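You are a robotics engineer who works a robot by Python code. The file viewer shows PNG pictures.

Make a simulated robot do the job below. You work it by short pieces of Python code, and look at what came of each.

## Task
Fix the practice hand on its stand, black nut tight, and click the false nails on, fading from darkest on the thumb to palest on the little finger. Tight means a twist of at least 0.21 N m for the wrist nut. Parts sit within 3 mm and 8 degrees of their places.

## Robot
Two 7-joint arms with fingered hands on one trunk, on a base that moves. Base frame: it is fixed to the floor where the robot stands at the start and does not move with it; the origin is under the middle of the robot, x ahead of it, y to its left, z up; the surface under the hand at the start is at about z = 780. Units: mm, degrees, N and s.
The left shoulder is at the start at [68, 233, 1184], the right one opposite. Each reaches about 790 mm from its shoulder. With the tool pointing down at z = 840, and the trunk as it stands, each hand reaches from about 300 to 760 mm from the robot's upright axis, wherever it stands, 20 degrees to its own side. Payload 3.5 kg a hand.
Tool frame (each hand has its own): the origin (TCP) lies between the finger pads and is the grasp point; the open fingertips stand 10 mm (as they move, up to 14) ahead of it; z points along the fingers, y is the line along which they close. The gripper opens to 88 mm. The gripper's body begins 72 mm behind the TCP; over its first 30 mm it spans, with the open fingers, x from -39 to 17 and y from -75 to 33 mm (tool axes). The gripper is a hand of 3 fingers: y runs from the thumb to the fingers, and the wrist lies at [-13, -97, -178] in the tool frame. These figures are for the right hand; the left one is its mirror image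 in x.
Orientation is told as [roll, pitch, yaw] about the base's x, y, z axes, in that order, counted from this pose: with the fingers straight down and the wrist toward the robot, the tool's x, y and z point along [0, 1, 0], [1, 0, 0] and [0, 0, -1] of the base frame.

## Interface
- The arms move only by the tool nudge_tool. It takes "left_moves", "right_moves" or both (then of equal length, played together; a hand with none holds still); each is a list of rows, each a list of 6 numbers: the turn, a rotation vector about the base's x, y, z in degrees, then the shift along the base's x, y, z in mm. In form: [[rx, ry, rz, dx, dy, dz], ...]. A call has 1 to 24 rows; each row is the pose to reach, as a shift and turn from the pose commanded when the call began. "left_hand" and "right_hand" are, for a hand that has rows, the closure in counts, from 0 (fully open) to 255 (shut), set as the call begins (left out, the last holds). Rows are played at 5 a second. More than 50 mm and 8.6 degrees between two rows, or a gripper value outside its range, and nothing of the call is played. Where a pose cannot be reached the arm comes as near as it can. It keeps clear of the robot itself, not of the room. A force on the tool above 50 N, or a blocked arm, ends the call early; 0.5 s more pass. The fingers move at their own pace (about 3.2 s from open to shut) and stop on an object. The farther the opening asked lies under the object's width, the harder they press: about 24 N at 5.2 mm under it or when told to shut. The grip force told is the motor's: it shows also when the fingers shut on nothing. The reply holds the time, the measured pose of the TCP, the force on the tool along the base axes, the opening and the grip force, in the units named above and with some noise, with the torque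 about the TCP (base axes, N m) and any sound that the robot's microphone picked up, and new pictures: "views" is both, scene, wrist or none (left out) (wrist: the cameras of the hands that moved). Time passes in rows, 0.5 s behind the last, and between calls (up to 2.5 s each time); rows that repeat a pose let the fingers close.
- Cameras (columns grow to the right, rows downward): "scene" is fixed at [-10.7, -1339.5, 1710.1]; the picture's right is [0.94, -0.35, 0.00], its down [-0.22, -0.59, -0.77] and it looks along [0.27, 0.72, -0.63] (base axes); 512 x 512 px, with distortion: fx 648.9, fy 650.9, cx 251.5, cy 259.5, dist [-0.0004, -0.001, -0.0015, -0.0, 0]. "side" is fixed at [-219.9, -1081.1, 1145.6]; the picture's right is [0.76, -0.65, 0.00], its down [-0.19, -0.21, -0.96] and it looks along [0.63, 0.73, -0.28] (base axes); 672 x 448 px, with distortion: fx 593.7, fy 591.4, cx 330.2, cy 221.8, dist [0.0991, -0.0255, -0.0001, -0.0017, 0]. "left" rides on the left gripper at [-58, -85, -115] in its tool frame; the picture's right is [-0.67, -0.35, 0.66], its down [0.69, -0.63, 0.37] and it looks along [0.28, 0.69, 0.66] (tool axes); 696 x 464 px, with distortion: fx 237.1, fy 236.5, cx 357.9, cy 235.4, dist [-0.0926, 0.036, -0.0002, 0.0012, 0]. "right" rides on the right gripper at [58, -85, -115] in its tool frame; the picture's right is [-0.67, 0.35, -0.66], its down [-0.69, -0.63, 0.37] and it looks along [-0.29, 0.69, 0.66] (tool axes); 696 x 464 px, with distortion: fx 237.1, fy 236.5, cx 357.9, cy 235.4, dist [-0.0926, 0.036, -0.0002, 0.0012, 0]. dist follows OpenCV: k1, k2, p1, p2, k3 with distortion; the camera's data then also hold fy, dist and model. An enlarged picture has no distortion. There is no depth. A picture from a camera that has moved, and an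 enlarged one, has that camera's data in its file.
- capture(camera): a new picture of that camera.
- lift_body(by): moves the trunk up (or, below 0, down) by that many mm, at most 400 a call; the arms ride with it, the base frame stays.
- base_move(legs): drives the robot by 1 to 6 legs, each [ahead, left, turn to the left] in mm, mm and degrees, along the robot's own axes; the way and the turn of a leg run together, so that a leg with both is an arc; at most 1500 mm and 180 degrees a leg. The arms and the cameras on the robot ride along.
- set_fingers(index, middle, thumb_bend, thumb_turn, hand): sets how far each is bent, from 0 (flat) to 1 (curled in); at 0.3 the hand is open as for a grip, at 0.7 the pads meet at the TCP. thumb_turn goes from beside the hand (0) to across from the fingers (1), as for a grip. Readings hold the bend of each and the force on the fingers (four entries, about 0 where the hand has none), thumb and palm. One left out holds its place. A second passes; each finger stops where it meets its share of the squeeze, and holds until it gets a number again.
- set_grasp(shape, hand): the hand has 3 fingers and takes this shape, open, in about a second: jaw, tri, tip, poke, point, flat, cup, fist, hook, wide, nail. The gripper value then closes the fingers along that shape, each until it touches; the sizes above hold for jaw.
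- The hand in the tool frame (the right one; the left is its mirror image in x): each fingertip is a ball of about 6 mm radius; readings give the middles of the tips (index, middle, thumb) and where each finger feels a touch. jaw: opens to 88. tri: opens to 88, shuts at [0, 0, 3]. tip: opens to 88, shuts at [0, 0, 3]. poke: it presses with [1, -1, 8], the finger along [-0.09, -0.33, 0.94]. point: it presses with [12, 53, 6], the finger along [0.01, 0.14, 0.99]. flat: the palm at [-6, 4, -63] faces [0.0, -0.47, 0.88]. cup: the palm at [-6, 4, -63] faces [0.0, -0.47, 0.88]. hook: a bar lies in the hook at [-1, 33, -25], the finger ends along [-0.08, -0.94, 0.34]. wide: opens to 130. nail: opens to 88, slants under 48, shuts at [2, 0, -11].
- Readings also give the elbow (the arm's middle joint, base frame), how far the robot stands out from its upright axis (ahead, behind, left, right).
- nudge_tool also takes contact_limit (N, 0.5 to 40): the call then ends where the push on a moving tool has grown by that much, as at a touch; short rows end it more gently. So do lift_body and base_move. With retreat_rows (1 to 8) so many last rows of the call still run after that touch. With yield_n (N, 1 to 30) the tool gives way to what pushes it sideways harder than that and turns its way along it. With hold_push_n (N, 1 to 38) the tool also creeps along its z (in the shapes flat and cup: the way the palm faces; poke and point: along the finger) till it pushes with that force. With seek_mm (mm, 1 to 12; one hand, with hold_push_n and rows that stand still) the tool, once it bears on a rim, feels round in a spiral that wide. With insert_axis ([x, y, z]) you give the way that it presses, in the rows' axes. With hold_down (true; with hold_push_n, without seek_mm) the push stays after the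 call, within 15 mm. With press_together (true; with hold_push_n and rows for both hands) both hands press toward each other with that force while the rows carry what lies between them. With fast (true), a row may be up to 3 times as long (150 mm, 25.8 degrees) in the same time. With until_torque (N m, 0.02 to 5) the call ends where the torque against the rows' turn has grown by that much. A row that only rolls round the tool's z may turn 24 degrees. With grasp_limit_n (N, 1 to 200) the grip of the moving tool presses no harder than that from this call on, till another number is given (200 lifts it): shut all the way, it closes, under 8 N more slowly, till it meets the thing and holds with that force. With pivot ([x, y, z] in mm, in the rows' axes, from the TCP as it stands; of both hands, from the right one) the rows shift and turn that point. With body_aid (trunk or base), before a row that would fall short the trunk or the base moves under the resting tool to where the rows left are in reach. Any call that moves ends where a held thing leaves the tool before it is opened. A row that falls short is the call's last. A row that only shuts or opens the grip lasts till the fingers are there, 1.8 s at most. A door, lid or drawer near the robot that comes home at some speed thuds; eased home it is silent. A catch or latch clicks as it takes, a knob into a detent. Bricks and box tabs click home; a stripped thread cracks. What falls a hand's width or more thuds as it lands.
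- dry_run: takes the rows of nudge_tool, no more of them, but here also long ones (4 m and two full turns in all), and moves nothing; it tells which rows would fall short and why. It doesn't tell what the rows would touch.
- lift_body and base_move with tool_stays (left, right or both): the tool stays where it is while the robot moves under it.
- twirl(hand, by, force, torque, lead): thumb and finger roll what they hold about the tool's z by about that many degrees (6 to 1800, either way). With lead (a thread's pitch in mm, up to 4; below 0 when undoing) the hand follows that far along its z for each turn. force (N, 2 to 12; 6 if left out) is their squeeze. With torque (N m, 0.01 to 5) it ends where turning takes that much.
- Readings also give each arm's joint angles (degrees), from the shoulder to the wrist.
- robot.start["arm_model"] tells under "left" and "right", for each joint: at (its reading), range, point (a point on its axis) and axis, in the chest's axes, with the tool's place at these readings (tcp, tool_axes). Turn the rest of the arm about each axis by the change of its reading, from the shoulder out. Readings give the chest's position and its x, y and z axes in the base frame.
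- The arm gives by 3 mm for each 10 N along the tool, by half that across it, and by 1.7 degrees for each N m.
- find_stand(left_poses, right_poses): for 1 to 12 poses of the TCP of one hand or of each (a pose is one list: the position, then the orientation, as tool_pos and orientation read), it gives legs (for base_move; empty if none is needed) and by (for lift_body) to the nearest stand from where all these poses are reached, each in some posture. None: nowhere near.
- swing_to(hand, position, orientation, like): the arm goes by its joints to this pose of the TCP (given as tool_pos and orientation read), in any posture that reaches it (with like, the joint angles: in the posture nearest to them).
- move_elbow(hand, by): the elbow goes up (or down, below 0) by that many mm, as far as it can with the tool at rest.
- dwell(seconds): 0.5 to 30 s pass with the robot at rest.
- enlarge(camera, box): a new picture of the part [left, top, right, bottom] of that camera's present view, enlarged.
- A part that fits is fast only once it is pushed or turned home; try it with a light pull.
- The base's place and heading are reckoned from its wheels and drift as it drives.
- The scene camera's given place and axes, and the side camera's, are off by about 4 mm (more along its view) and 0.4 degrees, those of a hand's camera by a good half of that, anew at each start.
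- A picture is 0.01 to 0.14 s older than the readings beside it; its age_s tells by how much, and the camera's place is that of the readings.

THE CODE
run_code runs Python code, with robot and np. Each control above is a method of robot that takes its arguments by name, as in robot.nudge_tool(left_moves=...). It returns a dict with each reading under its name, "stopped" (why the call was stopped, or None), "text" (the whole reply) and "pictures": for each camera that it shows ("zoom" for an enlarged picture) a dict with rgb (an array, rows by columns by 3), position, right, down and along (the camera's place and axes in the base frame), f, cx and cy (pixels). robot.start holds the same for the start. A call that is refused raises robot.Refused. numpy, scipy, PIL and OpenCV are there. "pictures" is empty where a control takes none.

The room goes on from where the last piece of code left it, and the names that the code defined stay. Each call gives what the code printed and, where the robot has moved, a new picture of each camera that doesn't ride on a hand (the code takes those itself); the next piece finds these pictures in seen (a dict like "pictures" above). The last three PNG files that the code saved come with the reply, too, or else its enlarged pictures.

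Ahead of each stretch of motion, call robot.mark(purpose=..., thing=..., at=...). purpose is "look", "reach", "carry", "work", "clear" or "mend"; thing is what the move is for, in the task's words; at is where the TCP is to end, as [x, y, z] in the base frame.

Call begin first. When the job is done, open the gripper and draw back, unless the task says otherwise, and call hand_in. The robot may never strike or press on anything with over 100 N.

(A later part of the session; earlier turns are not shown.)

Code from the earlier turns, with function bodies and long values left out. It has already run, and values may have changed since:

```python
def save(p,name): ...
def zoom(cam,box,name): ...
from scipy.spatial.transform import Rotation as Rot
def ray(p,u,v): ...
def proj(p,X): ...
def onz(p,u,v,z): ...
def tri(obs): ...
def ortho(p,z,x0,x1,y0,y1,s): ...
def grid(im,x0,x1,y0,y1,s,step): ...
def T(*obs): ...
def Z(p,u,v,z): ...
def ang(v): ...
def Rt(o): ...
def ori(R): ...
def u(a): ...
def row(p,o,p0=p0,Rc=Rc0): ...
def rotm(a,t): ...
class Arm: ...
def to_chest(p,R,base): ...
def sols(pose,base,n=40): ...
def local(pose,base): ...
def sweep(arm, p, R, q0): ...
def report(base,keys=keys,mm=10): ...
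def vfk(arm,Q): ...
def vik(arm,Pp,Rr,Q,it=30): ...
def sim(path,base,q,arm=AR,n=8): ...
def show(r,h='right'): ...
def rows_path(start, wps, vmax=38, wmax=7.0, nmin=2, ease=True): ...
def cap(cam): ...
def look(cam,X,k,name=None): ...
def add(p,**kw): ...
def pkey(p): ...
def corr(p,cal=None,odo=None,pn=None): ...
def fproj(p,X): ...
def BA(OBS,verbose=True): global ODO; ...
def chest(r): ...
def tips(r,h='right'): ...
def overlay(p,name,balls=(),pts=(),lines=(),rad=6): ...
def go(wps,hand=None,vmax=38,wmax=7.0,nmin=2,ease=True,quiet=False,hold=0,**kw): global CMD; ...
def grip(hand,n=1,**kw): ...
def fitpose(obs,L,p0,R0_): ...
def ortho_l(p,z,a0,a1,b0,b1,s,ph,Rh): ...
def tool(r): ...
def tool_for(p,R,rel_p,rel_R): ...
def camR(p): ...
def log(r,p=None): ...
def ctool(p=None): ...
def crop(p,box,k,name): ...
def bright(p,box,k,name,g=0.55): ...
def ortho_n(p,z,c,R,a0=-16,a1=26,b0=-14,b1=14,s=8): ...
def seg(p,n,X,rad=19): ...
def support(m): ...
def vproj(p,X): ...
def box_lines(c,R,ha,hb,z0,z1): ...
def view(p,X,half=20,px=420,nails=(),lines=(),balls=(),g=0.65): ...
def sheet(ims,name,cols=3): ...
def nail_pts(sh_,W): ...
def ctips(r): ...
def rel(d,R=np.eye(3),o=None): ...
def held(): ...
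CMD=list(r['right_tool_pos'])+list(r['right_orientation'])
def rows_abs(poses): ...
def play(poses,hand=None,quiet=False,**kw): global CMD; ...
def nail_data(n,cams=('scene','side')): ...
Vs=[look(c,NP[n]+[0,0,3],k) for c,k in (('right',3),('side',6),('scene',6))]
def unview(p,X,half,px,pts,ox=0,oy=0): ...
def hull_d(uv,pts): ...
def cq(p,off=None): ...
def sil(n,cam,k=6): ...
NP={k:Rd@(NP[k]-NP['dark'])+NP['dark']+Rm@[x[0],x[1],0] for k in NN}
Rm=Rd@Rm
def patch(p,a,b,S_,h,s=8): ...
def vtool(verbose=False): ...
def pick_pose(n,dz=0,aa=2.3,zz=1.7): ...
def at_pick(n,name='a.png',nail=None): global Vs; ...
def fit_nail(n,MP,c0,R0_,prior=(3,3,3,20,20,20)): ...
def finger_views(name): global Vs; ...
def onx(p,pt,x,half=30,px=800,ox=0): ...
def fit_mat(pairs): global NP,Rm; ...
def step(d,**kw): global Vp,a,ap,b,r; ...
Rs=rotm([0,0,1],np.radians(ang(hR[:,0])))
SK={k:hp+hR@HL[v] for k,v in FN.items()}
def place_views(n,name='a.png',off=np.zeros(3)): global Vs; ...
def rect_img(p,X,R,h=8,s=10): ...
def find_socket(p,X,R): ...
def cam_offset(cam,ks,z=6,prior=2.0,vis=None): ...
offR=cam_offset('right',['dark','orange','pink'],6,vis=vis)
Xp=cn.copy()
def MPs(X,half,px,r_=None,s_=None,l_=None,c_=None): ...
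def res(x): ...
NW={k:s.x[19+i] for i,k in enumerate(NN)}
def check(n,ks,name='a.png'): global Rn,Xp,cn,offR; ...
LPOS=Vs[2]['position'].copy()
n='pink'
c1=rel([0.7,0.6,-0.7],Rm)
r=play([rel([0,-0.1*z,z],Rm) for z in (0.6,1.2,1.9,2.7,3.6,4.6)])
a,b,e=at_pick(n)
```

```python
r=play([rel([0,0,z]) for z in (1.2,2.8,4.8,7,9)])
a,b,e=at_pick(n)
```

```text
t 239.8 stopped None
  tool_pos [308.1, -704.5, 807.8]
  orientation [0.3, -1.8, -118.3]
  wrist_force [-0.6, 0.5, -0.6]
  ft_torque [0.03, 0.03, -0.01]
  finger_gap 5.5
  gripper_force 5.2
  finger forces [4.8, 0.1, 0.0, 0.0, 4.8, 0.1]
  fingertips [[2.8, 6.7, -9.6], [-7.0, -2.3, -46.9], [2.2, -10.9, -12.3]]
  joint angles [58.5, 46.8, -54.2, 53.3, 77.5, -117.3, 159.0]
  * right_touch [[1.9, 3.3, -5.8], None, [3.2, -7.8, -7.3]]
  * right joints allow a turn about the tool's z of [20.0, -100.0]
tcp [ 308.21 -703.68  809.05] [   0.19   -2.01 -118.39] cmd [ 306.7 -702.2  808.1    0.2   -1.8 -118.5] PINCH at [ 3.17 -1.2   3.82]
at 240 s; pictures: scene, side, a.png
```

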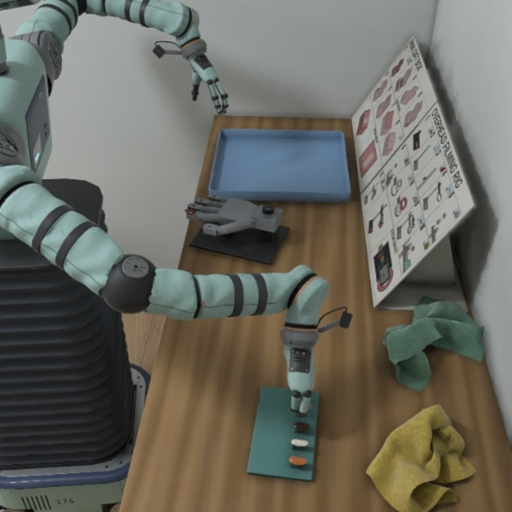

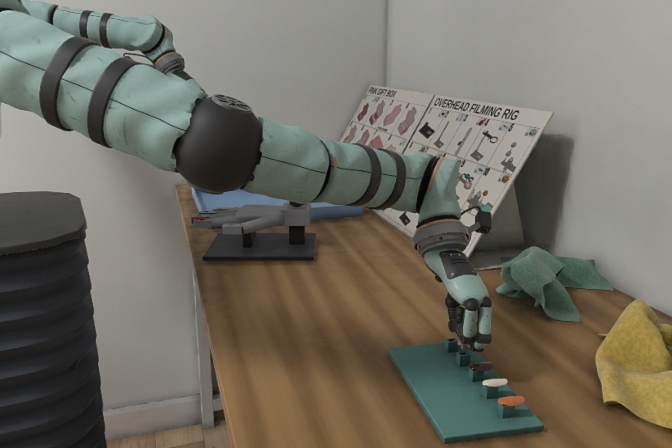

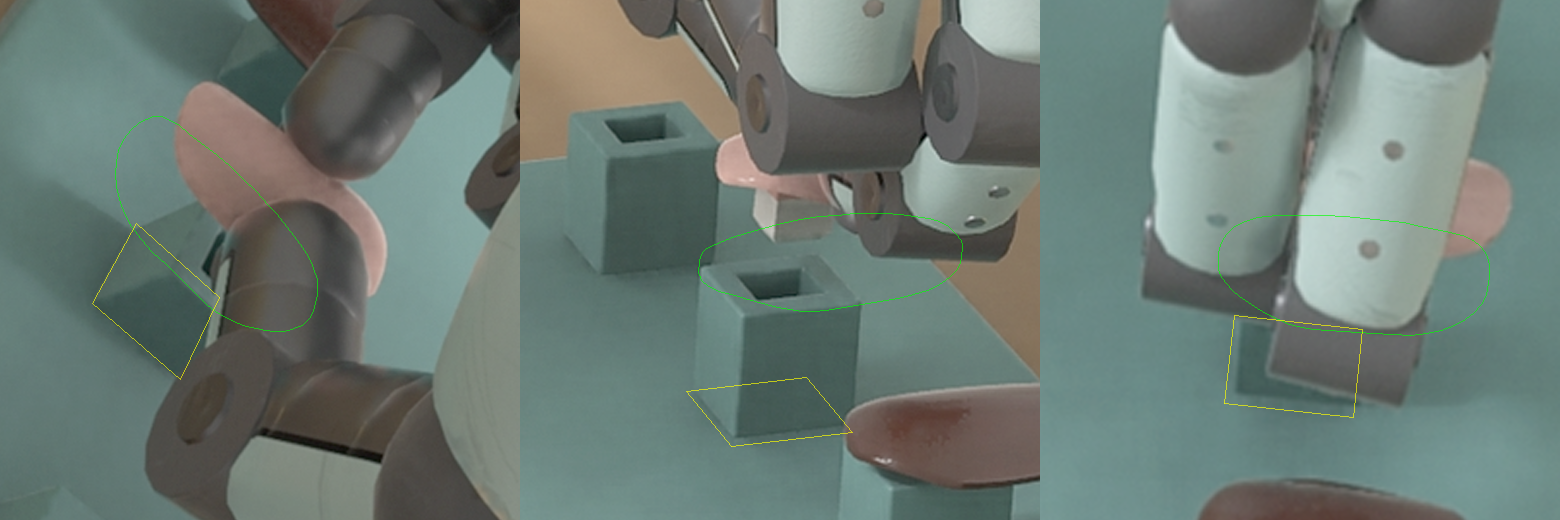

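```python
X=NP[n]+[0,0,3]
MP=[(Vs[0],unview(Vs[0],X,26,520,[(207,82),(190,92),(178,125),(176,160),(185,185),(205,208),(240,98),(270,123),(360,193),(380,220),(387,250),(382,280),(373,295)],0,0)),
(Vs[1],unview(Vs[1],X,26,520,[(716,165),(722,145),(738,135),(722,180),(745,186),(800,194)],520,0)),
(Vs[2],unview(Vs[2],X,26,520,[(1490,162),(1508,180),(1511,200),(1505,225),(1480,247),(1450,256)],1040,0))]
cn,Rn=fit_nail(n,MP,NP[n]+[0,0,9],Rm)
NREL=(b.T@(cn-a),b.T@Rn); print(NREL)
sheet([view(p,X,half=26,px=520,nails=[(n,cn,Rn)],lines=box_lines(cn,Rn,3.3,2.3,-4.2,-4.2)) for p in Vs],'a.png')
NP0=dict(NP);Rm0=Rm.copy()
fit_mat([(k,c) for k in ('orange','white') for c in ('scene','side')])
tg=np.array(tool_for(SK[n]+[0,0,13],Rs,*NREL)); c=np.array(CMD); print(tg)
wps=[c+[-2,6,24,0,0,4],[305,-470,872,0,-1.8,-60],[305,-230,887,0,-1.8,10],tg+[0,-14,16,0,0,-4],tg]
rw,XX=rows_path(CMD,wps,37,7.9); print(len(rw)); print(XX)
print(robot.dry_run(right_moves=rw)['text'])
```

```text
nail [1.1  0.43 2.54 1.52 1.84 3.79] rms 0.2689511462644388
(array([-2.04, -2.06, -4.57]), array([[ 1.  , -0.06,  0.04],
       [-0.07, -1.  ,  0.06],
       [ 0.03, -0.06, -1.  ]]))
mat [0.18 0.67 0.08] 4
[315.56 -83.3  854.19   2.12  -3.4   44.93]
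22
[[ 304.92 -698.15  828.24    0.2    -1.8  -115.55]
 [ 304.71 -682.12  841.38    0.19   -1.8  -108.81]
 [ 304.75 -655.78  850.28    0.17   -1.8  -101.41]
 [ 304.81 -622.07  857.06    0.13   -1.8   -93.54]
 [ 304.87 -583.95  862.15    0.08   -1.8   -85.36]
 [ 304.93 -544.37  866.01    0.04   -1.8   -77.05]
 [ 304.98 -506.31  869.06    0.01   -1.8   -68.78]
 [ 305.   -472.71  871.76    0.     -1.8   -60.71]
 [ 305.   -443.74  874.4     0.     -1.8   -52.84]
 [ 305.   -416.36  876.92    0.     -1.8   -44.96]
 [ 305.   -390.07  879.29    0.     -1.8   -37.08]
 [ 305.   -364.41  881.43    0.     -1.8   -29.2 ]
 [ 305.   -338.93  883.3     0.     -1.8   -21.32]
 [ 305.   -313.15  884.85    0.     -1.8   -13.45]
 [ 305.   -286.61  886.01    0.     -1.8    -5.58]
 [ 305.   -258.86  886.75    0.     -1.8     2.29]
 [ 305.   -229.42  887.      0.     -1.8    10.15]
 [ 306.75 -196.26  885.98    0.35   -2.07   18.12]
 [ 310.47 -160.32  882.85    1.1    -2.63   26.14]
 [ 314.1  -125.39  877.42    1.83   -3.18   34.  ]
 [ 315.56  -95.27  869.17    2.12   -3.4    41.48]
 [ 315.56  -83.3   854.19    2.12   -3.4    44.93]]
every row is in reach
right fingertips at the last pose, as now bent (base frame): [[319.0, -78.0, 865.0], [319.0, -94.0, 901.0], [307.0, -91.0, 866.0]]
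at 240 s; pictures: scene, side, a.png
```

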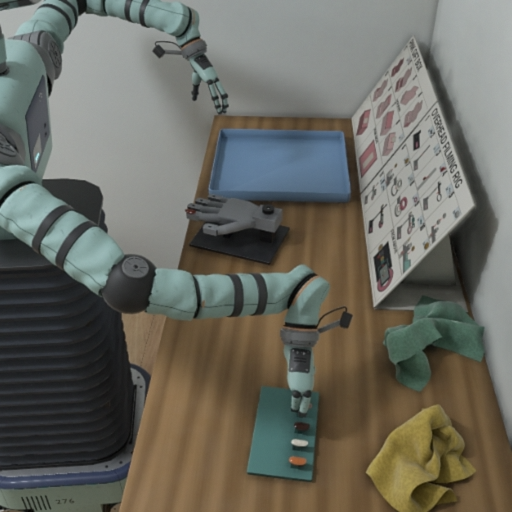

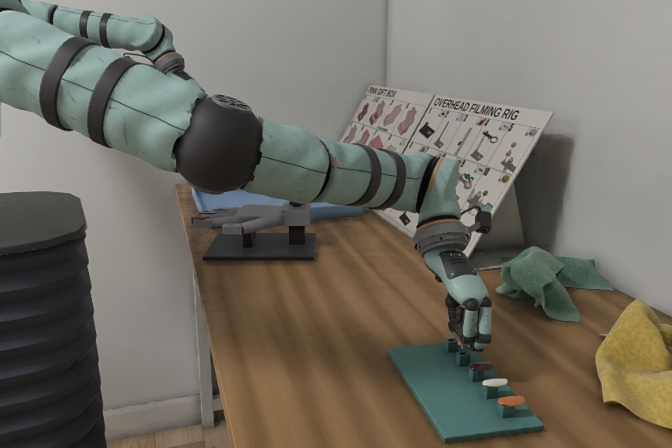

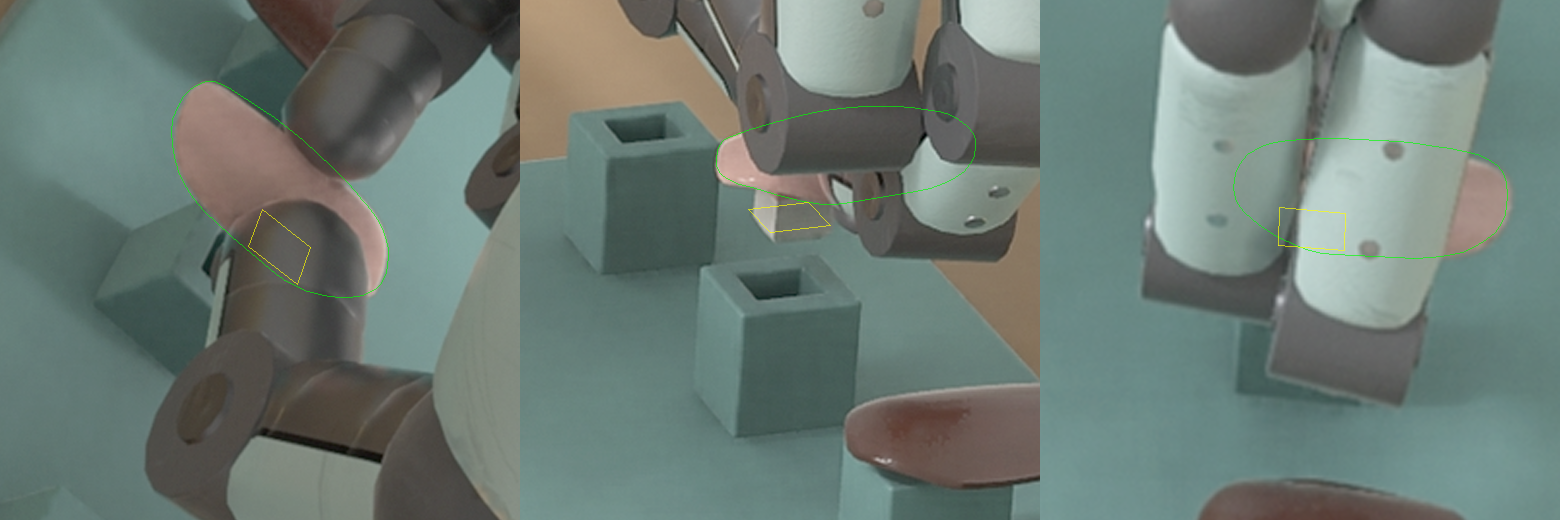

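```python
robot.mark(purpose='carry',thing='pink false nail',at=[float(v) for v in tg[:3]-[0,0,13]])
tg2=tg.copy(); tg2[:3]+=Rs@[0.8,-0.8,0]
wps[-1]=tg2; wps[-2]=tg2+[0,-14,16,0,0,-4]
r=go(wps,vmax=37,wmax=7.9,grasp_limit_n=6)
check(n,['orange','white'])
```

```text
t 245.1 stopped None
  tool_pos [315.6, -81.6, 855.0]
  orientation [2.3, -3.3, 44.9]
  wrist_force [0.7, 0.0, 0.0]
  ft_torque [0.01, 0.02, 0.01]
  finger_gap 5.5
  gripper_force 4.9
  finger forces [9.8, 0.0, 0.1, 0.0, 11.4, 0.0]
  fingertips [[3.1, 7.1, -10.8], [-7.0, -2.3, -46.9], [1.6, -10.7, -11.2]]
  joint angles [68.2, 18.7, -73.3, 98.0, 59.6, -64.4, 53.9]
  * right_touch [[0.7, 4.6, -6.4], None, [3.2, -7.9, -5.7]]
  * right joints allow a turn about the tool's z of [80.0, -110.0]
right orange 3.94 (np.float64(-0.8), np.float64(-0.7)) | right white 3.87 (np.float64(-0.9), np.float64(-1.3)) | 
 off [-0.23 -0.02 -1.16] [0.1, 0.1]
nail rel socket [ 1.09 -1.5  11.72] [ 0.03 -0.07 -0.03]
at 245 s; pictures: scene, side, a.png
```

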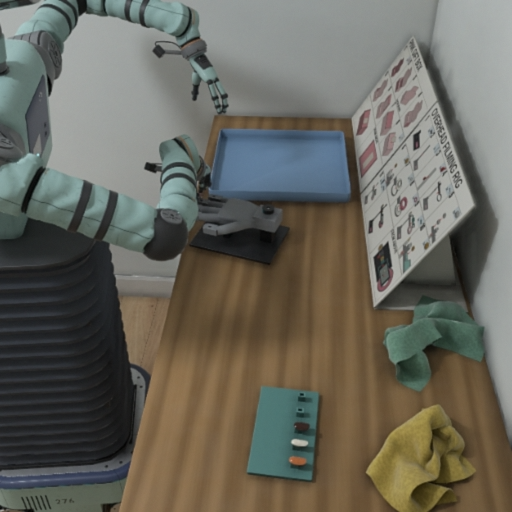

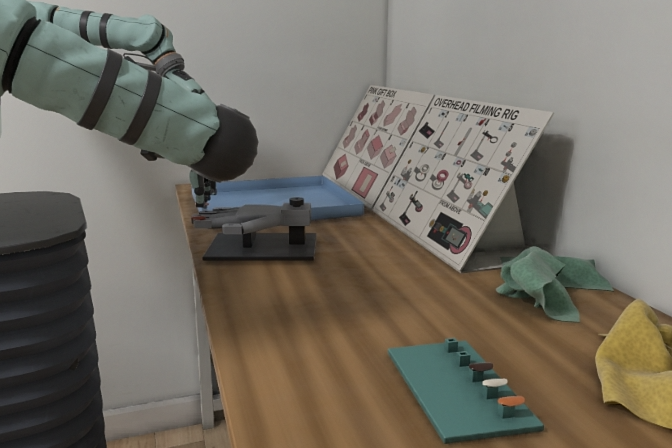

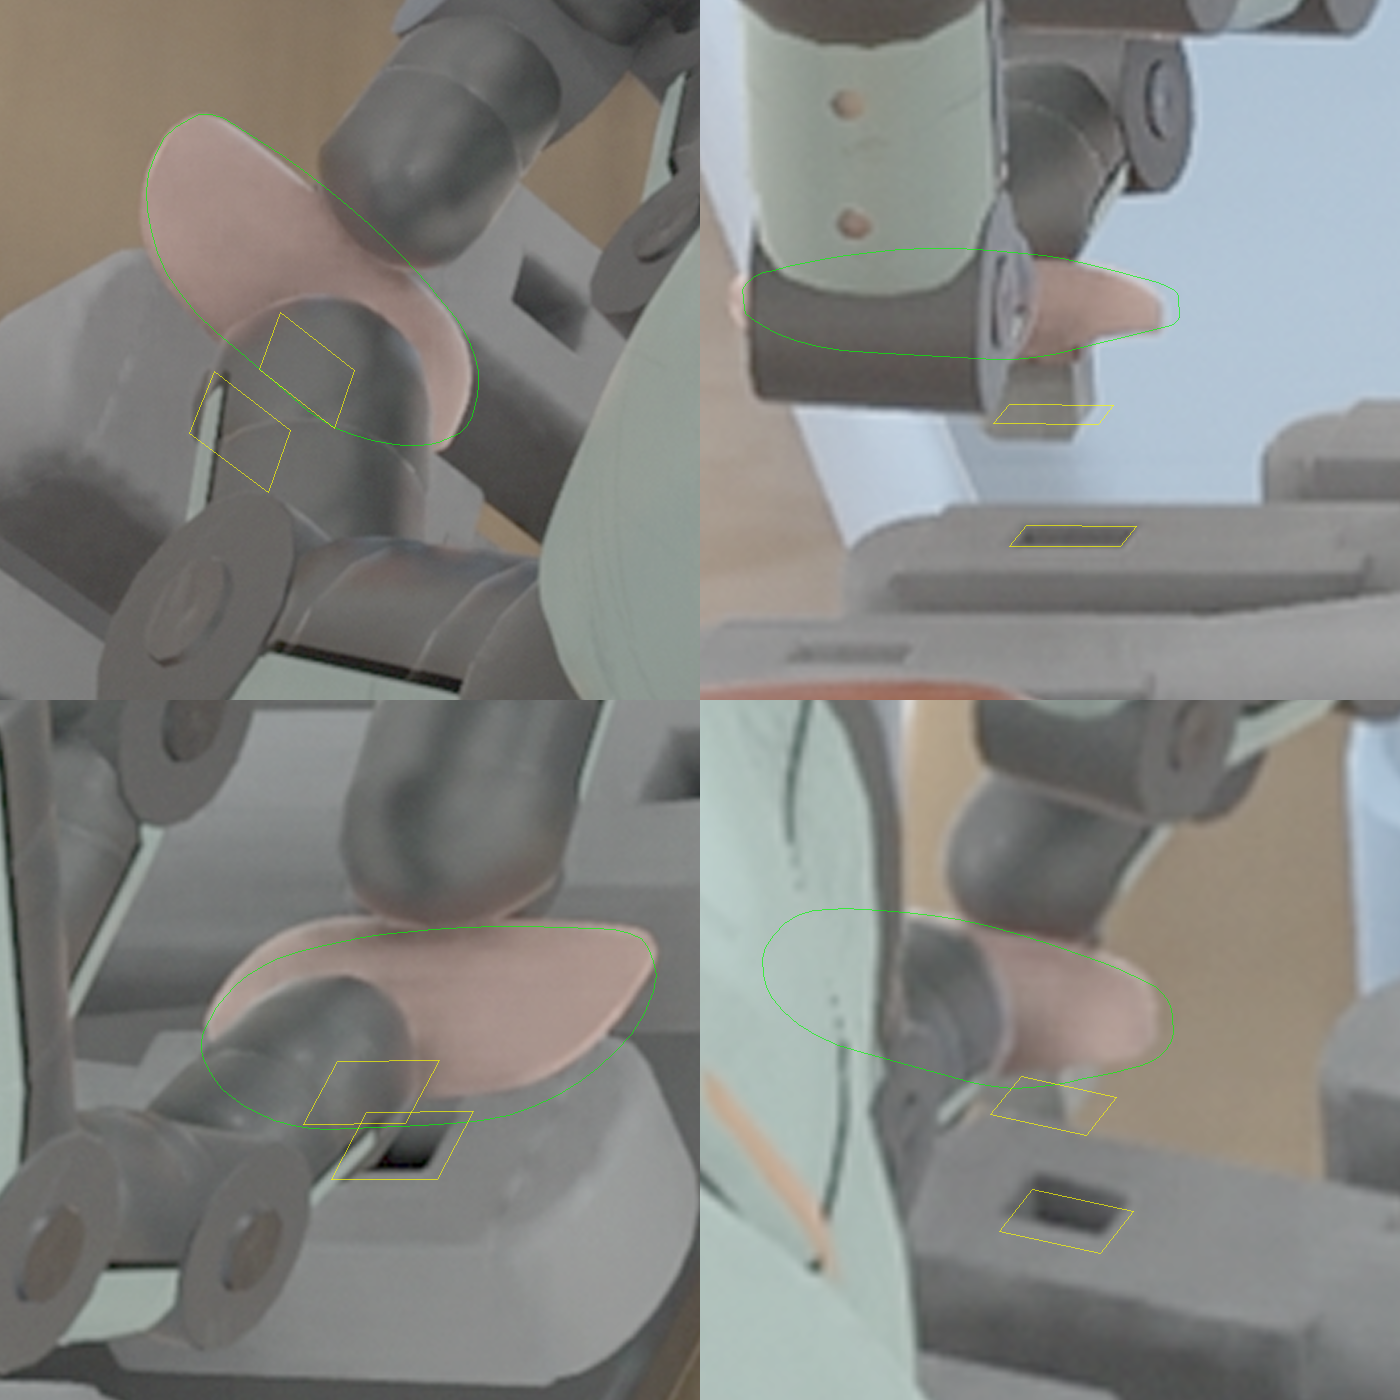

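```python
offL=cam_offset('left',['orange','white'],6)
pL=look('left',Xp,6); print(LPOS, pL['position']+offL, Vs[2]['position'])
Vs[2]['position']=pL['position']+offL
MP=MPs(Xp,22,700,r_=[(205,114),(170,128),(148,170),(141,220),(150,270),(175,320),(200,348),(240,128),(300,178),(440,290),(465,335),(472,380),(462,425),(445,449)],
 s_=[(731,300),(738,280),(740,325),(1060,261),(1110,270),(1150,288),(1162,310),(1155,330),(1100,345),(1040,360)],
 l_=[(207,1020),(220,985),(255,945),(300,923),(360,917),(500,920),(600,922),(645,928),(657,948),(640,985),(600,1045),(560,1075),(500,1091),(430,1098)],
 c_=[(915,910),(1120,957),(1150,980),(1162,1015),(1150,1050),(1110,1066),(1040,1072)])
cn2,Rn2=fit_nail(n,MP,cn,Rn)
print((cn2-SK[n])@Rs,Rot.from_matrix(Rs.T@Rn2).as_euler('xyz',degrees=True))
sheet([view(p,Xp,half=22,px=700,g=0.5,nails=[(n,cn2,Rn2)],lines=box_lines(cn2,Rn2,3.0,2.0,-5,-5)+box_lines(SK[n],Rs,3.5,2.5,0,0)) for p in Vs],'a.png',2)
```

```text
left orange 3.91 (np.float64(-0.6), np.float64(1.4)) | left white 3.93 (np.float64(-0.7), np.float64(0.3)) | 
 off [ 0.18 -2.37 -3.47] [0.17, 0.17]
[ 312.99  164.5  1102.77] [ 312.78  164.73 1101.83] [ 312.99  164.5  1102.77]
nail [ 0.24  0.96  1.08 -6.02  1.05 -1.81] rms 0.43563733434325747
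[ 1.33 -0.54 12.81] [-5.99  0.98 -1.84]
at 245 s; pictures: a.png
```

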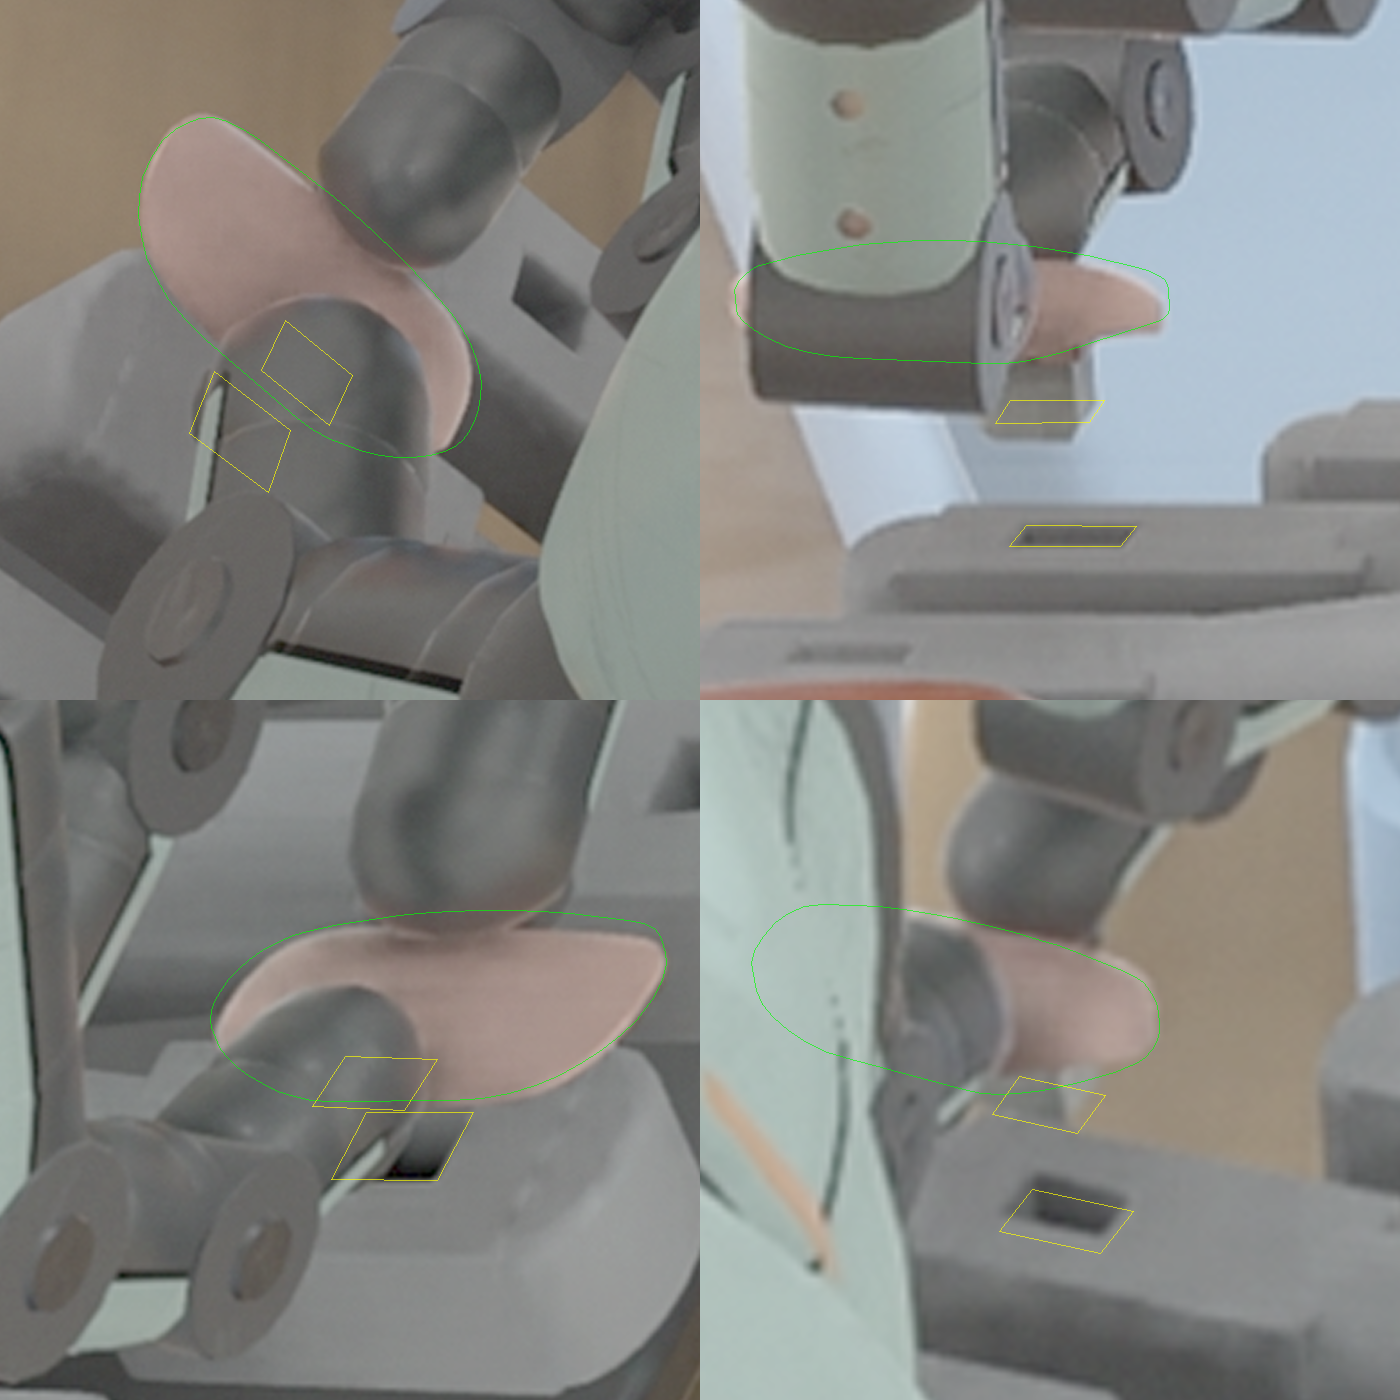

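```python
LPOS=Vs[2]['position'].copy()
MP=MPs(Xp,22,700,r_=[(205,114),(170,128),(148,170),(141,220),(150,270),(175,320),(200,348),(240,128),(300,178),(440,290),(465,335),(472,380),(462,425),(445,449)],
 s_=[(731,300),(738,280),(740,325),(1060,261),(1110,270),(1150,288),(1162,310),(1155,330),(1100,345),(1040,360)],
 l_=[(u+9.5,v+11) for u,v in [(207,1020),(220,985),(255,945),(300,923),(360,917),(500,920),(600,922),(645,928),(657,948),(640,985),(600,1045),(560,1075),(500,1091),(430,1098)]],
 c_=[(915,910),(1120,957),(1150,980),(1162,1015),(1150,1050),(1110,1066),(1040,1072)])
w0=NW[n]; print(NW)
for w in (1,0.95,0.9,0.85):
    NW[n]=w0*w; cn2,Rn2=fit_nail(n,MP,cn,Rn); print(w,(cn2-SK[n])@Rs,Rot.from_matrix(Rs.T@Rn2).as_euler('xyz',degrees=True))
NW[n]=w0*0.92; cn2,Rn2=fit_nail(n,MP,cn,Rn)
sheet([view(p,Xp,half=22,px=700,g=0.5,nails=[(n,cn2,Rn2)],lines=box_lines(cn2,Rn2,3.0,2.0,-5,-5)+box_lines(SK[n],Rs,3.5,2.5,0,0)) for p in Vs],'a.png',2)
```

```text
{'orange': np.float64(13.941943767777573), 'white': np.float64(11.836344570445231), 'dark': 15.8, 'pink': np.float64(13.008579185278109), 'red': np.float64(13.39815186132482)}
nail [ 0.44  0.51  0.73 -5.5   1.32 -1.42] rms 0.367422172022245
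1 [ 1.53 -0.99 12.45] [-5.47  1.24 -1.45]
nail [ 0.45  0.5   0.8  -6.23  1.67 -1.3 ] rms 0.3934455336797247
0.95 [ 1.55 -1.   12.52] [-6.2   1.59 -1.33]
nail [ 0.45  0.49  0.84 -6.91  1.88 -1.29] rms 0.45812096524924784
0.9 [ 1.54 -1.01 12.57] [-6.87  1.81 -1.32]
nail [ 0.44  0.47  0.88 -7.58  2.08 -1.17] rms 0.5481326863288407
0.85 [ 1.53 -1.03 12.6 ] [-7.55  2.01 -1.2 ]
nail [ 0.45  0.5   0.82 -6.58  1.81 -1.28] rms 0.4284027790913362
at 245 s; pictures: a.png
```

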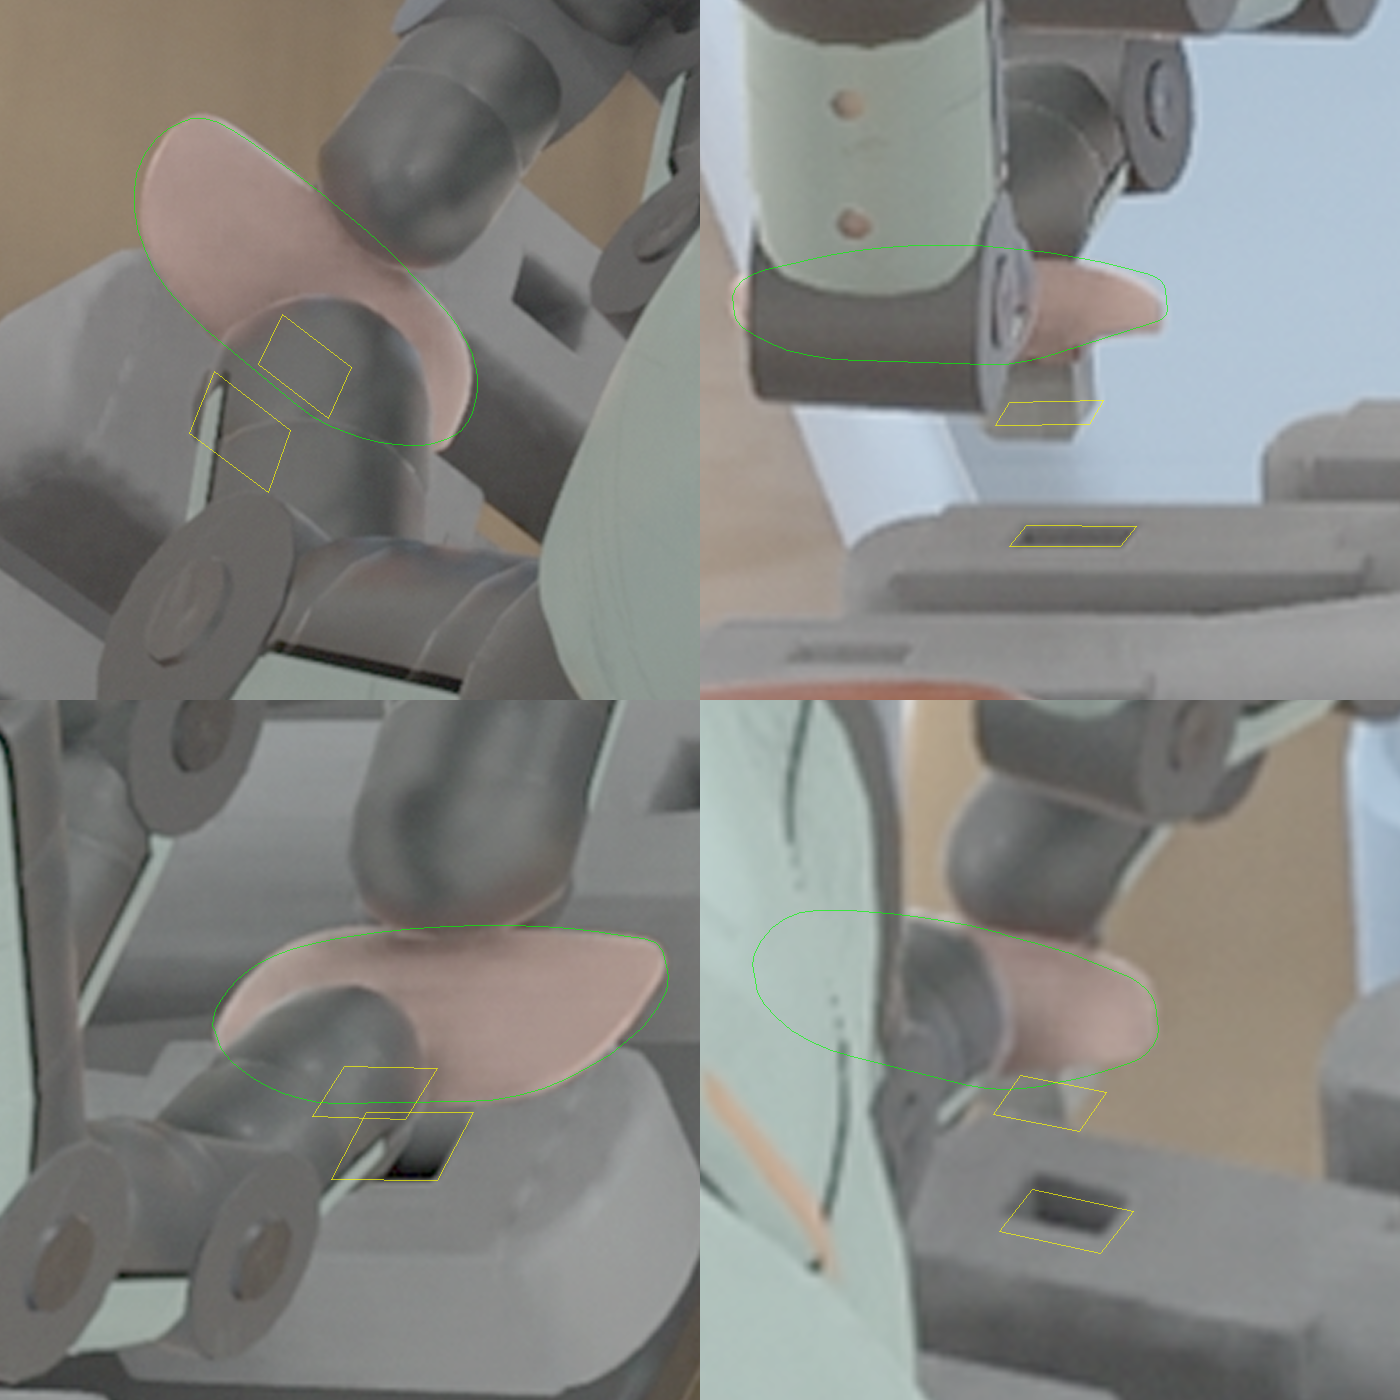

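```python
NW[n]=w0; cn2,Rn2=fit_nail(n,MP,cn,Rn)
a,b=ctool(); a=a+offR; NREL=(b.T@(cn2-a),b.T@Rn2); print(NREL)
def retarget(d,Rgoal=None):
    # keep the commanded nail origin, shift it by d (socket axes), level the nail
    Rgoal=Rs if Rgoal is None else Rgoal
    pc=np.array(CMD[:3])+Rt(CMD[3:])@NREL[0]
    return np.array(tool_for(pc+Rs@np.array(d,float),Rgoal,*NREL))
t_=retarget([-1.7,0.4,-4]); print(t_,CMD)
r=go(t_,vmax=2.5,wmax=3)
check(n,['orange','white'])
```

```text
nail [ 0.44  0.51  0.73 -5.5   1.32 -1.42] rms 0.367422172022245
(array([-1.61, -2.56, -5.31]), array([[ 1.  , -0.04,  0.06],
       [-0.04, -1.  , -0.04],
       [ 0.06,  0.03, -1.  ]]))
[316.01 -83.88 849.97   3.21   2.14  46.27] [315.4900690835401, -82.17457451916069, 854.192744885403, 2.1236213429449373, -3.4043613796727197, 44.925733956045846]
t 246.2 stopped None
  tool_pos [316.3, -83.7, 850.0]
  orientation [3.3, 2.2, 46.0]
  wrist_force [-0.2, -0.3, -0.1]
  ft_torque [-0.01, -0.01, 0.0]
  finger_gap 5.5
  gripper_force 4.7
  finger forces [9.9, 0.0, 0.1, 0.0, 11.6, 0.0]
  fingertips [[3.1, 7.1, -10.8], [-7.0, -2.3, -46.9], [1.6, -10.7, -11.2]]
  joint angles [71.5, 17.4, -74.2, 93.7, 68.7, -66.4, 50.4]
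  * right_touch [[1.1, 4.3, -6.2], None, [2.8, -7.9, -6.1]]
  * right joints allow a turn about the tool's z of [90.0, -100.0]
right orange 3.97 (np.float64(-0.5), np.float64(-1.2)) | right white 2.15 (np.float64(-0.7), np.float64(-2.4)) | 
 off [ 0.24 -0.64 -2.37] [0.19, 0.2]
nail rel socket [-1.37  0.5   8.  ] [ 0.05 -0.14 -0.2 ]
at 246 s; pictures: scene, side, a.png
```

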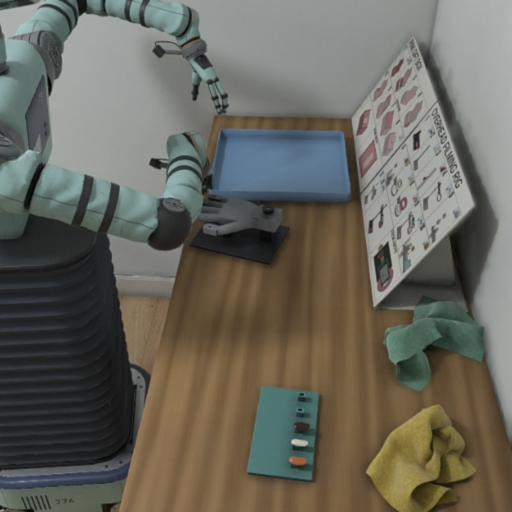

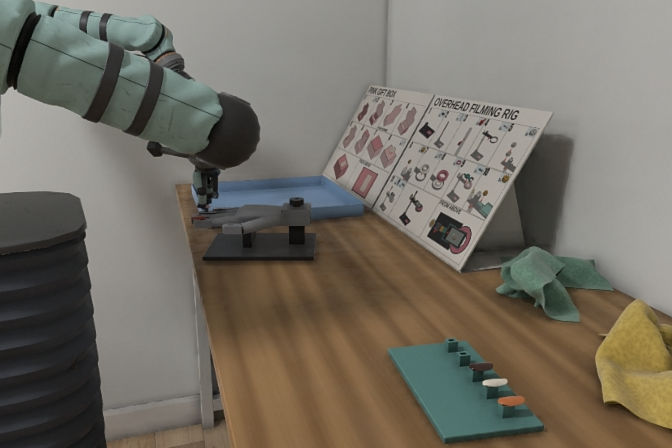

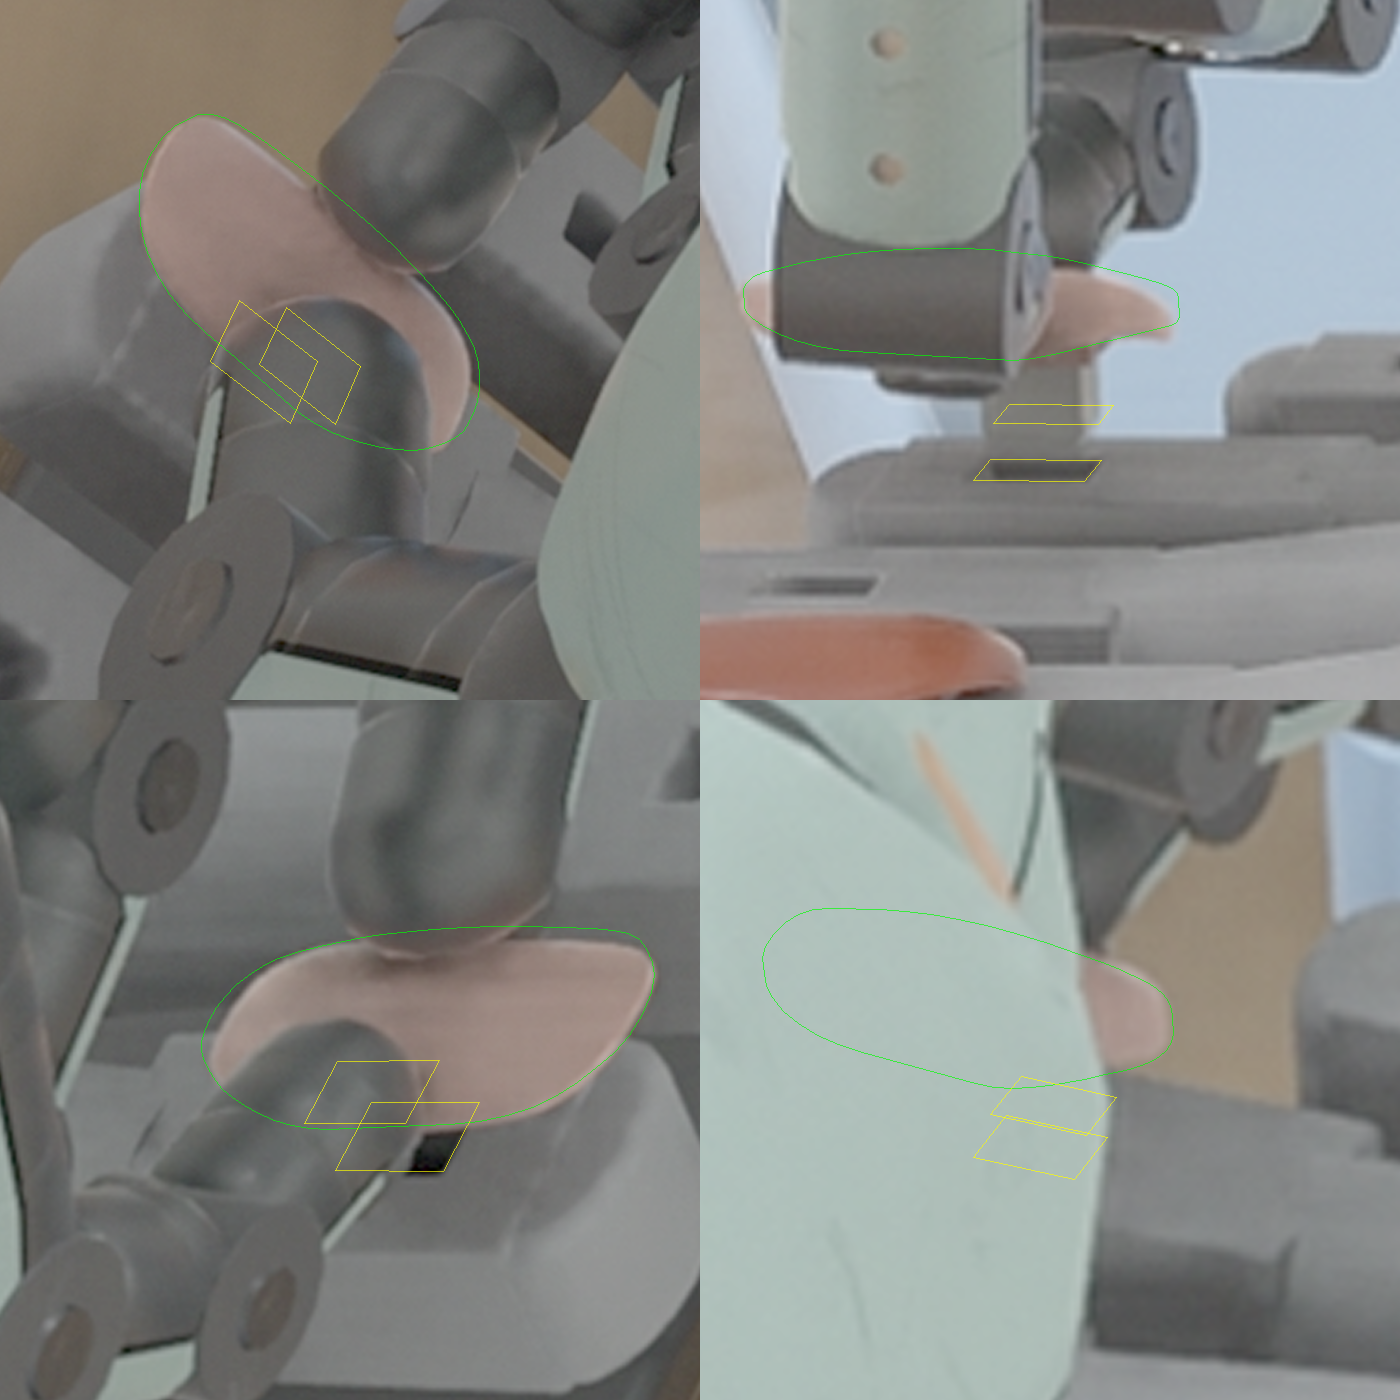

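```python
robot.mark(purpose='work',thing='pink false nail',at=[float(v) for v in np.array(CMD[:3])-[0,0,9]])
z0=CMD[2]
r=play([rel([0.1,-0.4,-z],Rs) for z in (0.8,1.6,2.4,3.2,4,4.8,5.6,6.4)],contact_limit=5)
print(r.get('heard'))
check(n,['orange','white'])
```

```text
t 247.9 stopped None
  tool_pos [317.5, -83.2, 842.9]
  orientation [3.3, 2.2, 46.0]
  wrist_force [0.1, -0.1, 1.1]
  ft_torque [-0.02, 0.03, -0.02]
  finger_gap 5.5
  gripper_force 5.1
  finger forces [10.3, 0.1, 0.1, 0.1, 12.4, 0.0]
  fingertips [[3.1, 7.1, -10.8], [-7.0, -2.3, -46.9], [1.6, -10.7, -11.2]]
  joint angles [70.9, 16.9, -74.6, 92.8, 67.8, -65.6, 49.9]
  * right_touch [[1.1, 4.0, -7.2], None, [3.9, -8.6, -6.6]]
  * right joints allow a turn about the tool's z of [90.0, -90.0]
None
right orange 3.34 (np.float64(1.0), np.float64(-1.4)) | right white 1.43 (np.float64(0.8), np.float64(-1.0)) | 
 off [-0.1  -1.7  -0.13] [0.0]
nail rel socket [-0.05  0.23  3.6 ] [ 0.1  -0.03 -0.22]
at 248 s; pictures: scene, side, a.png
```

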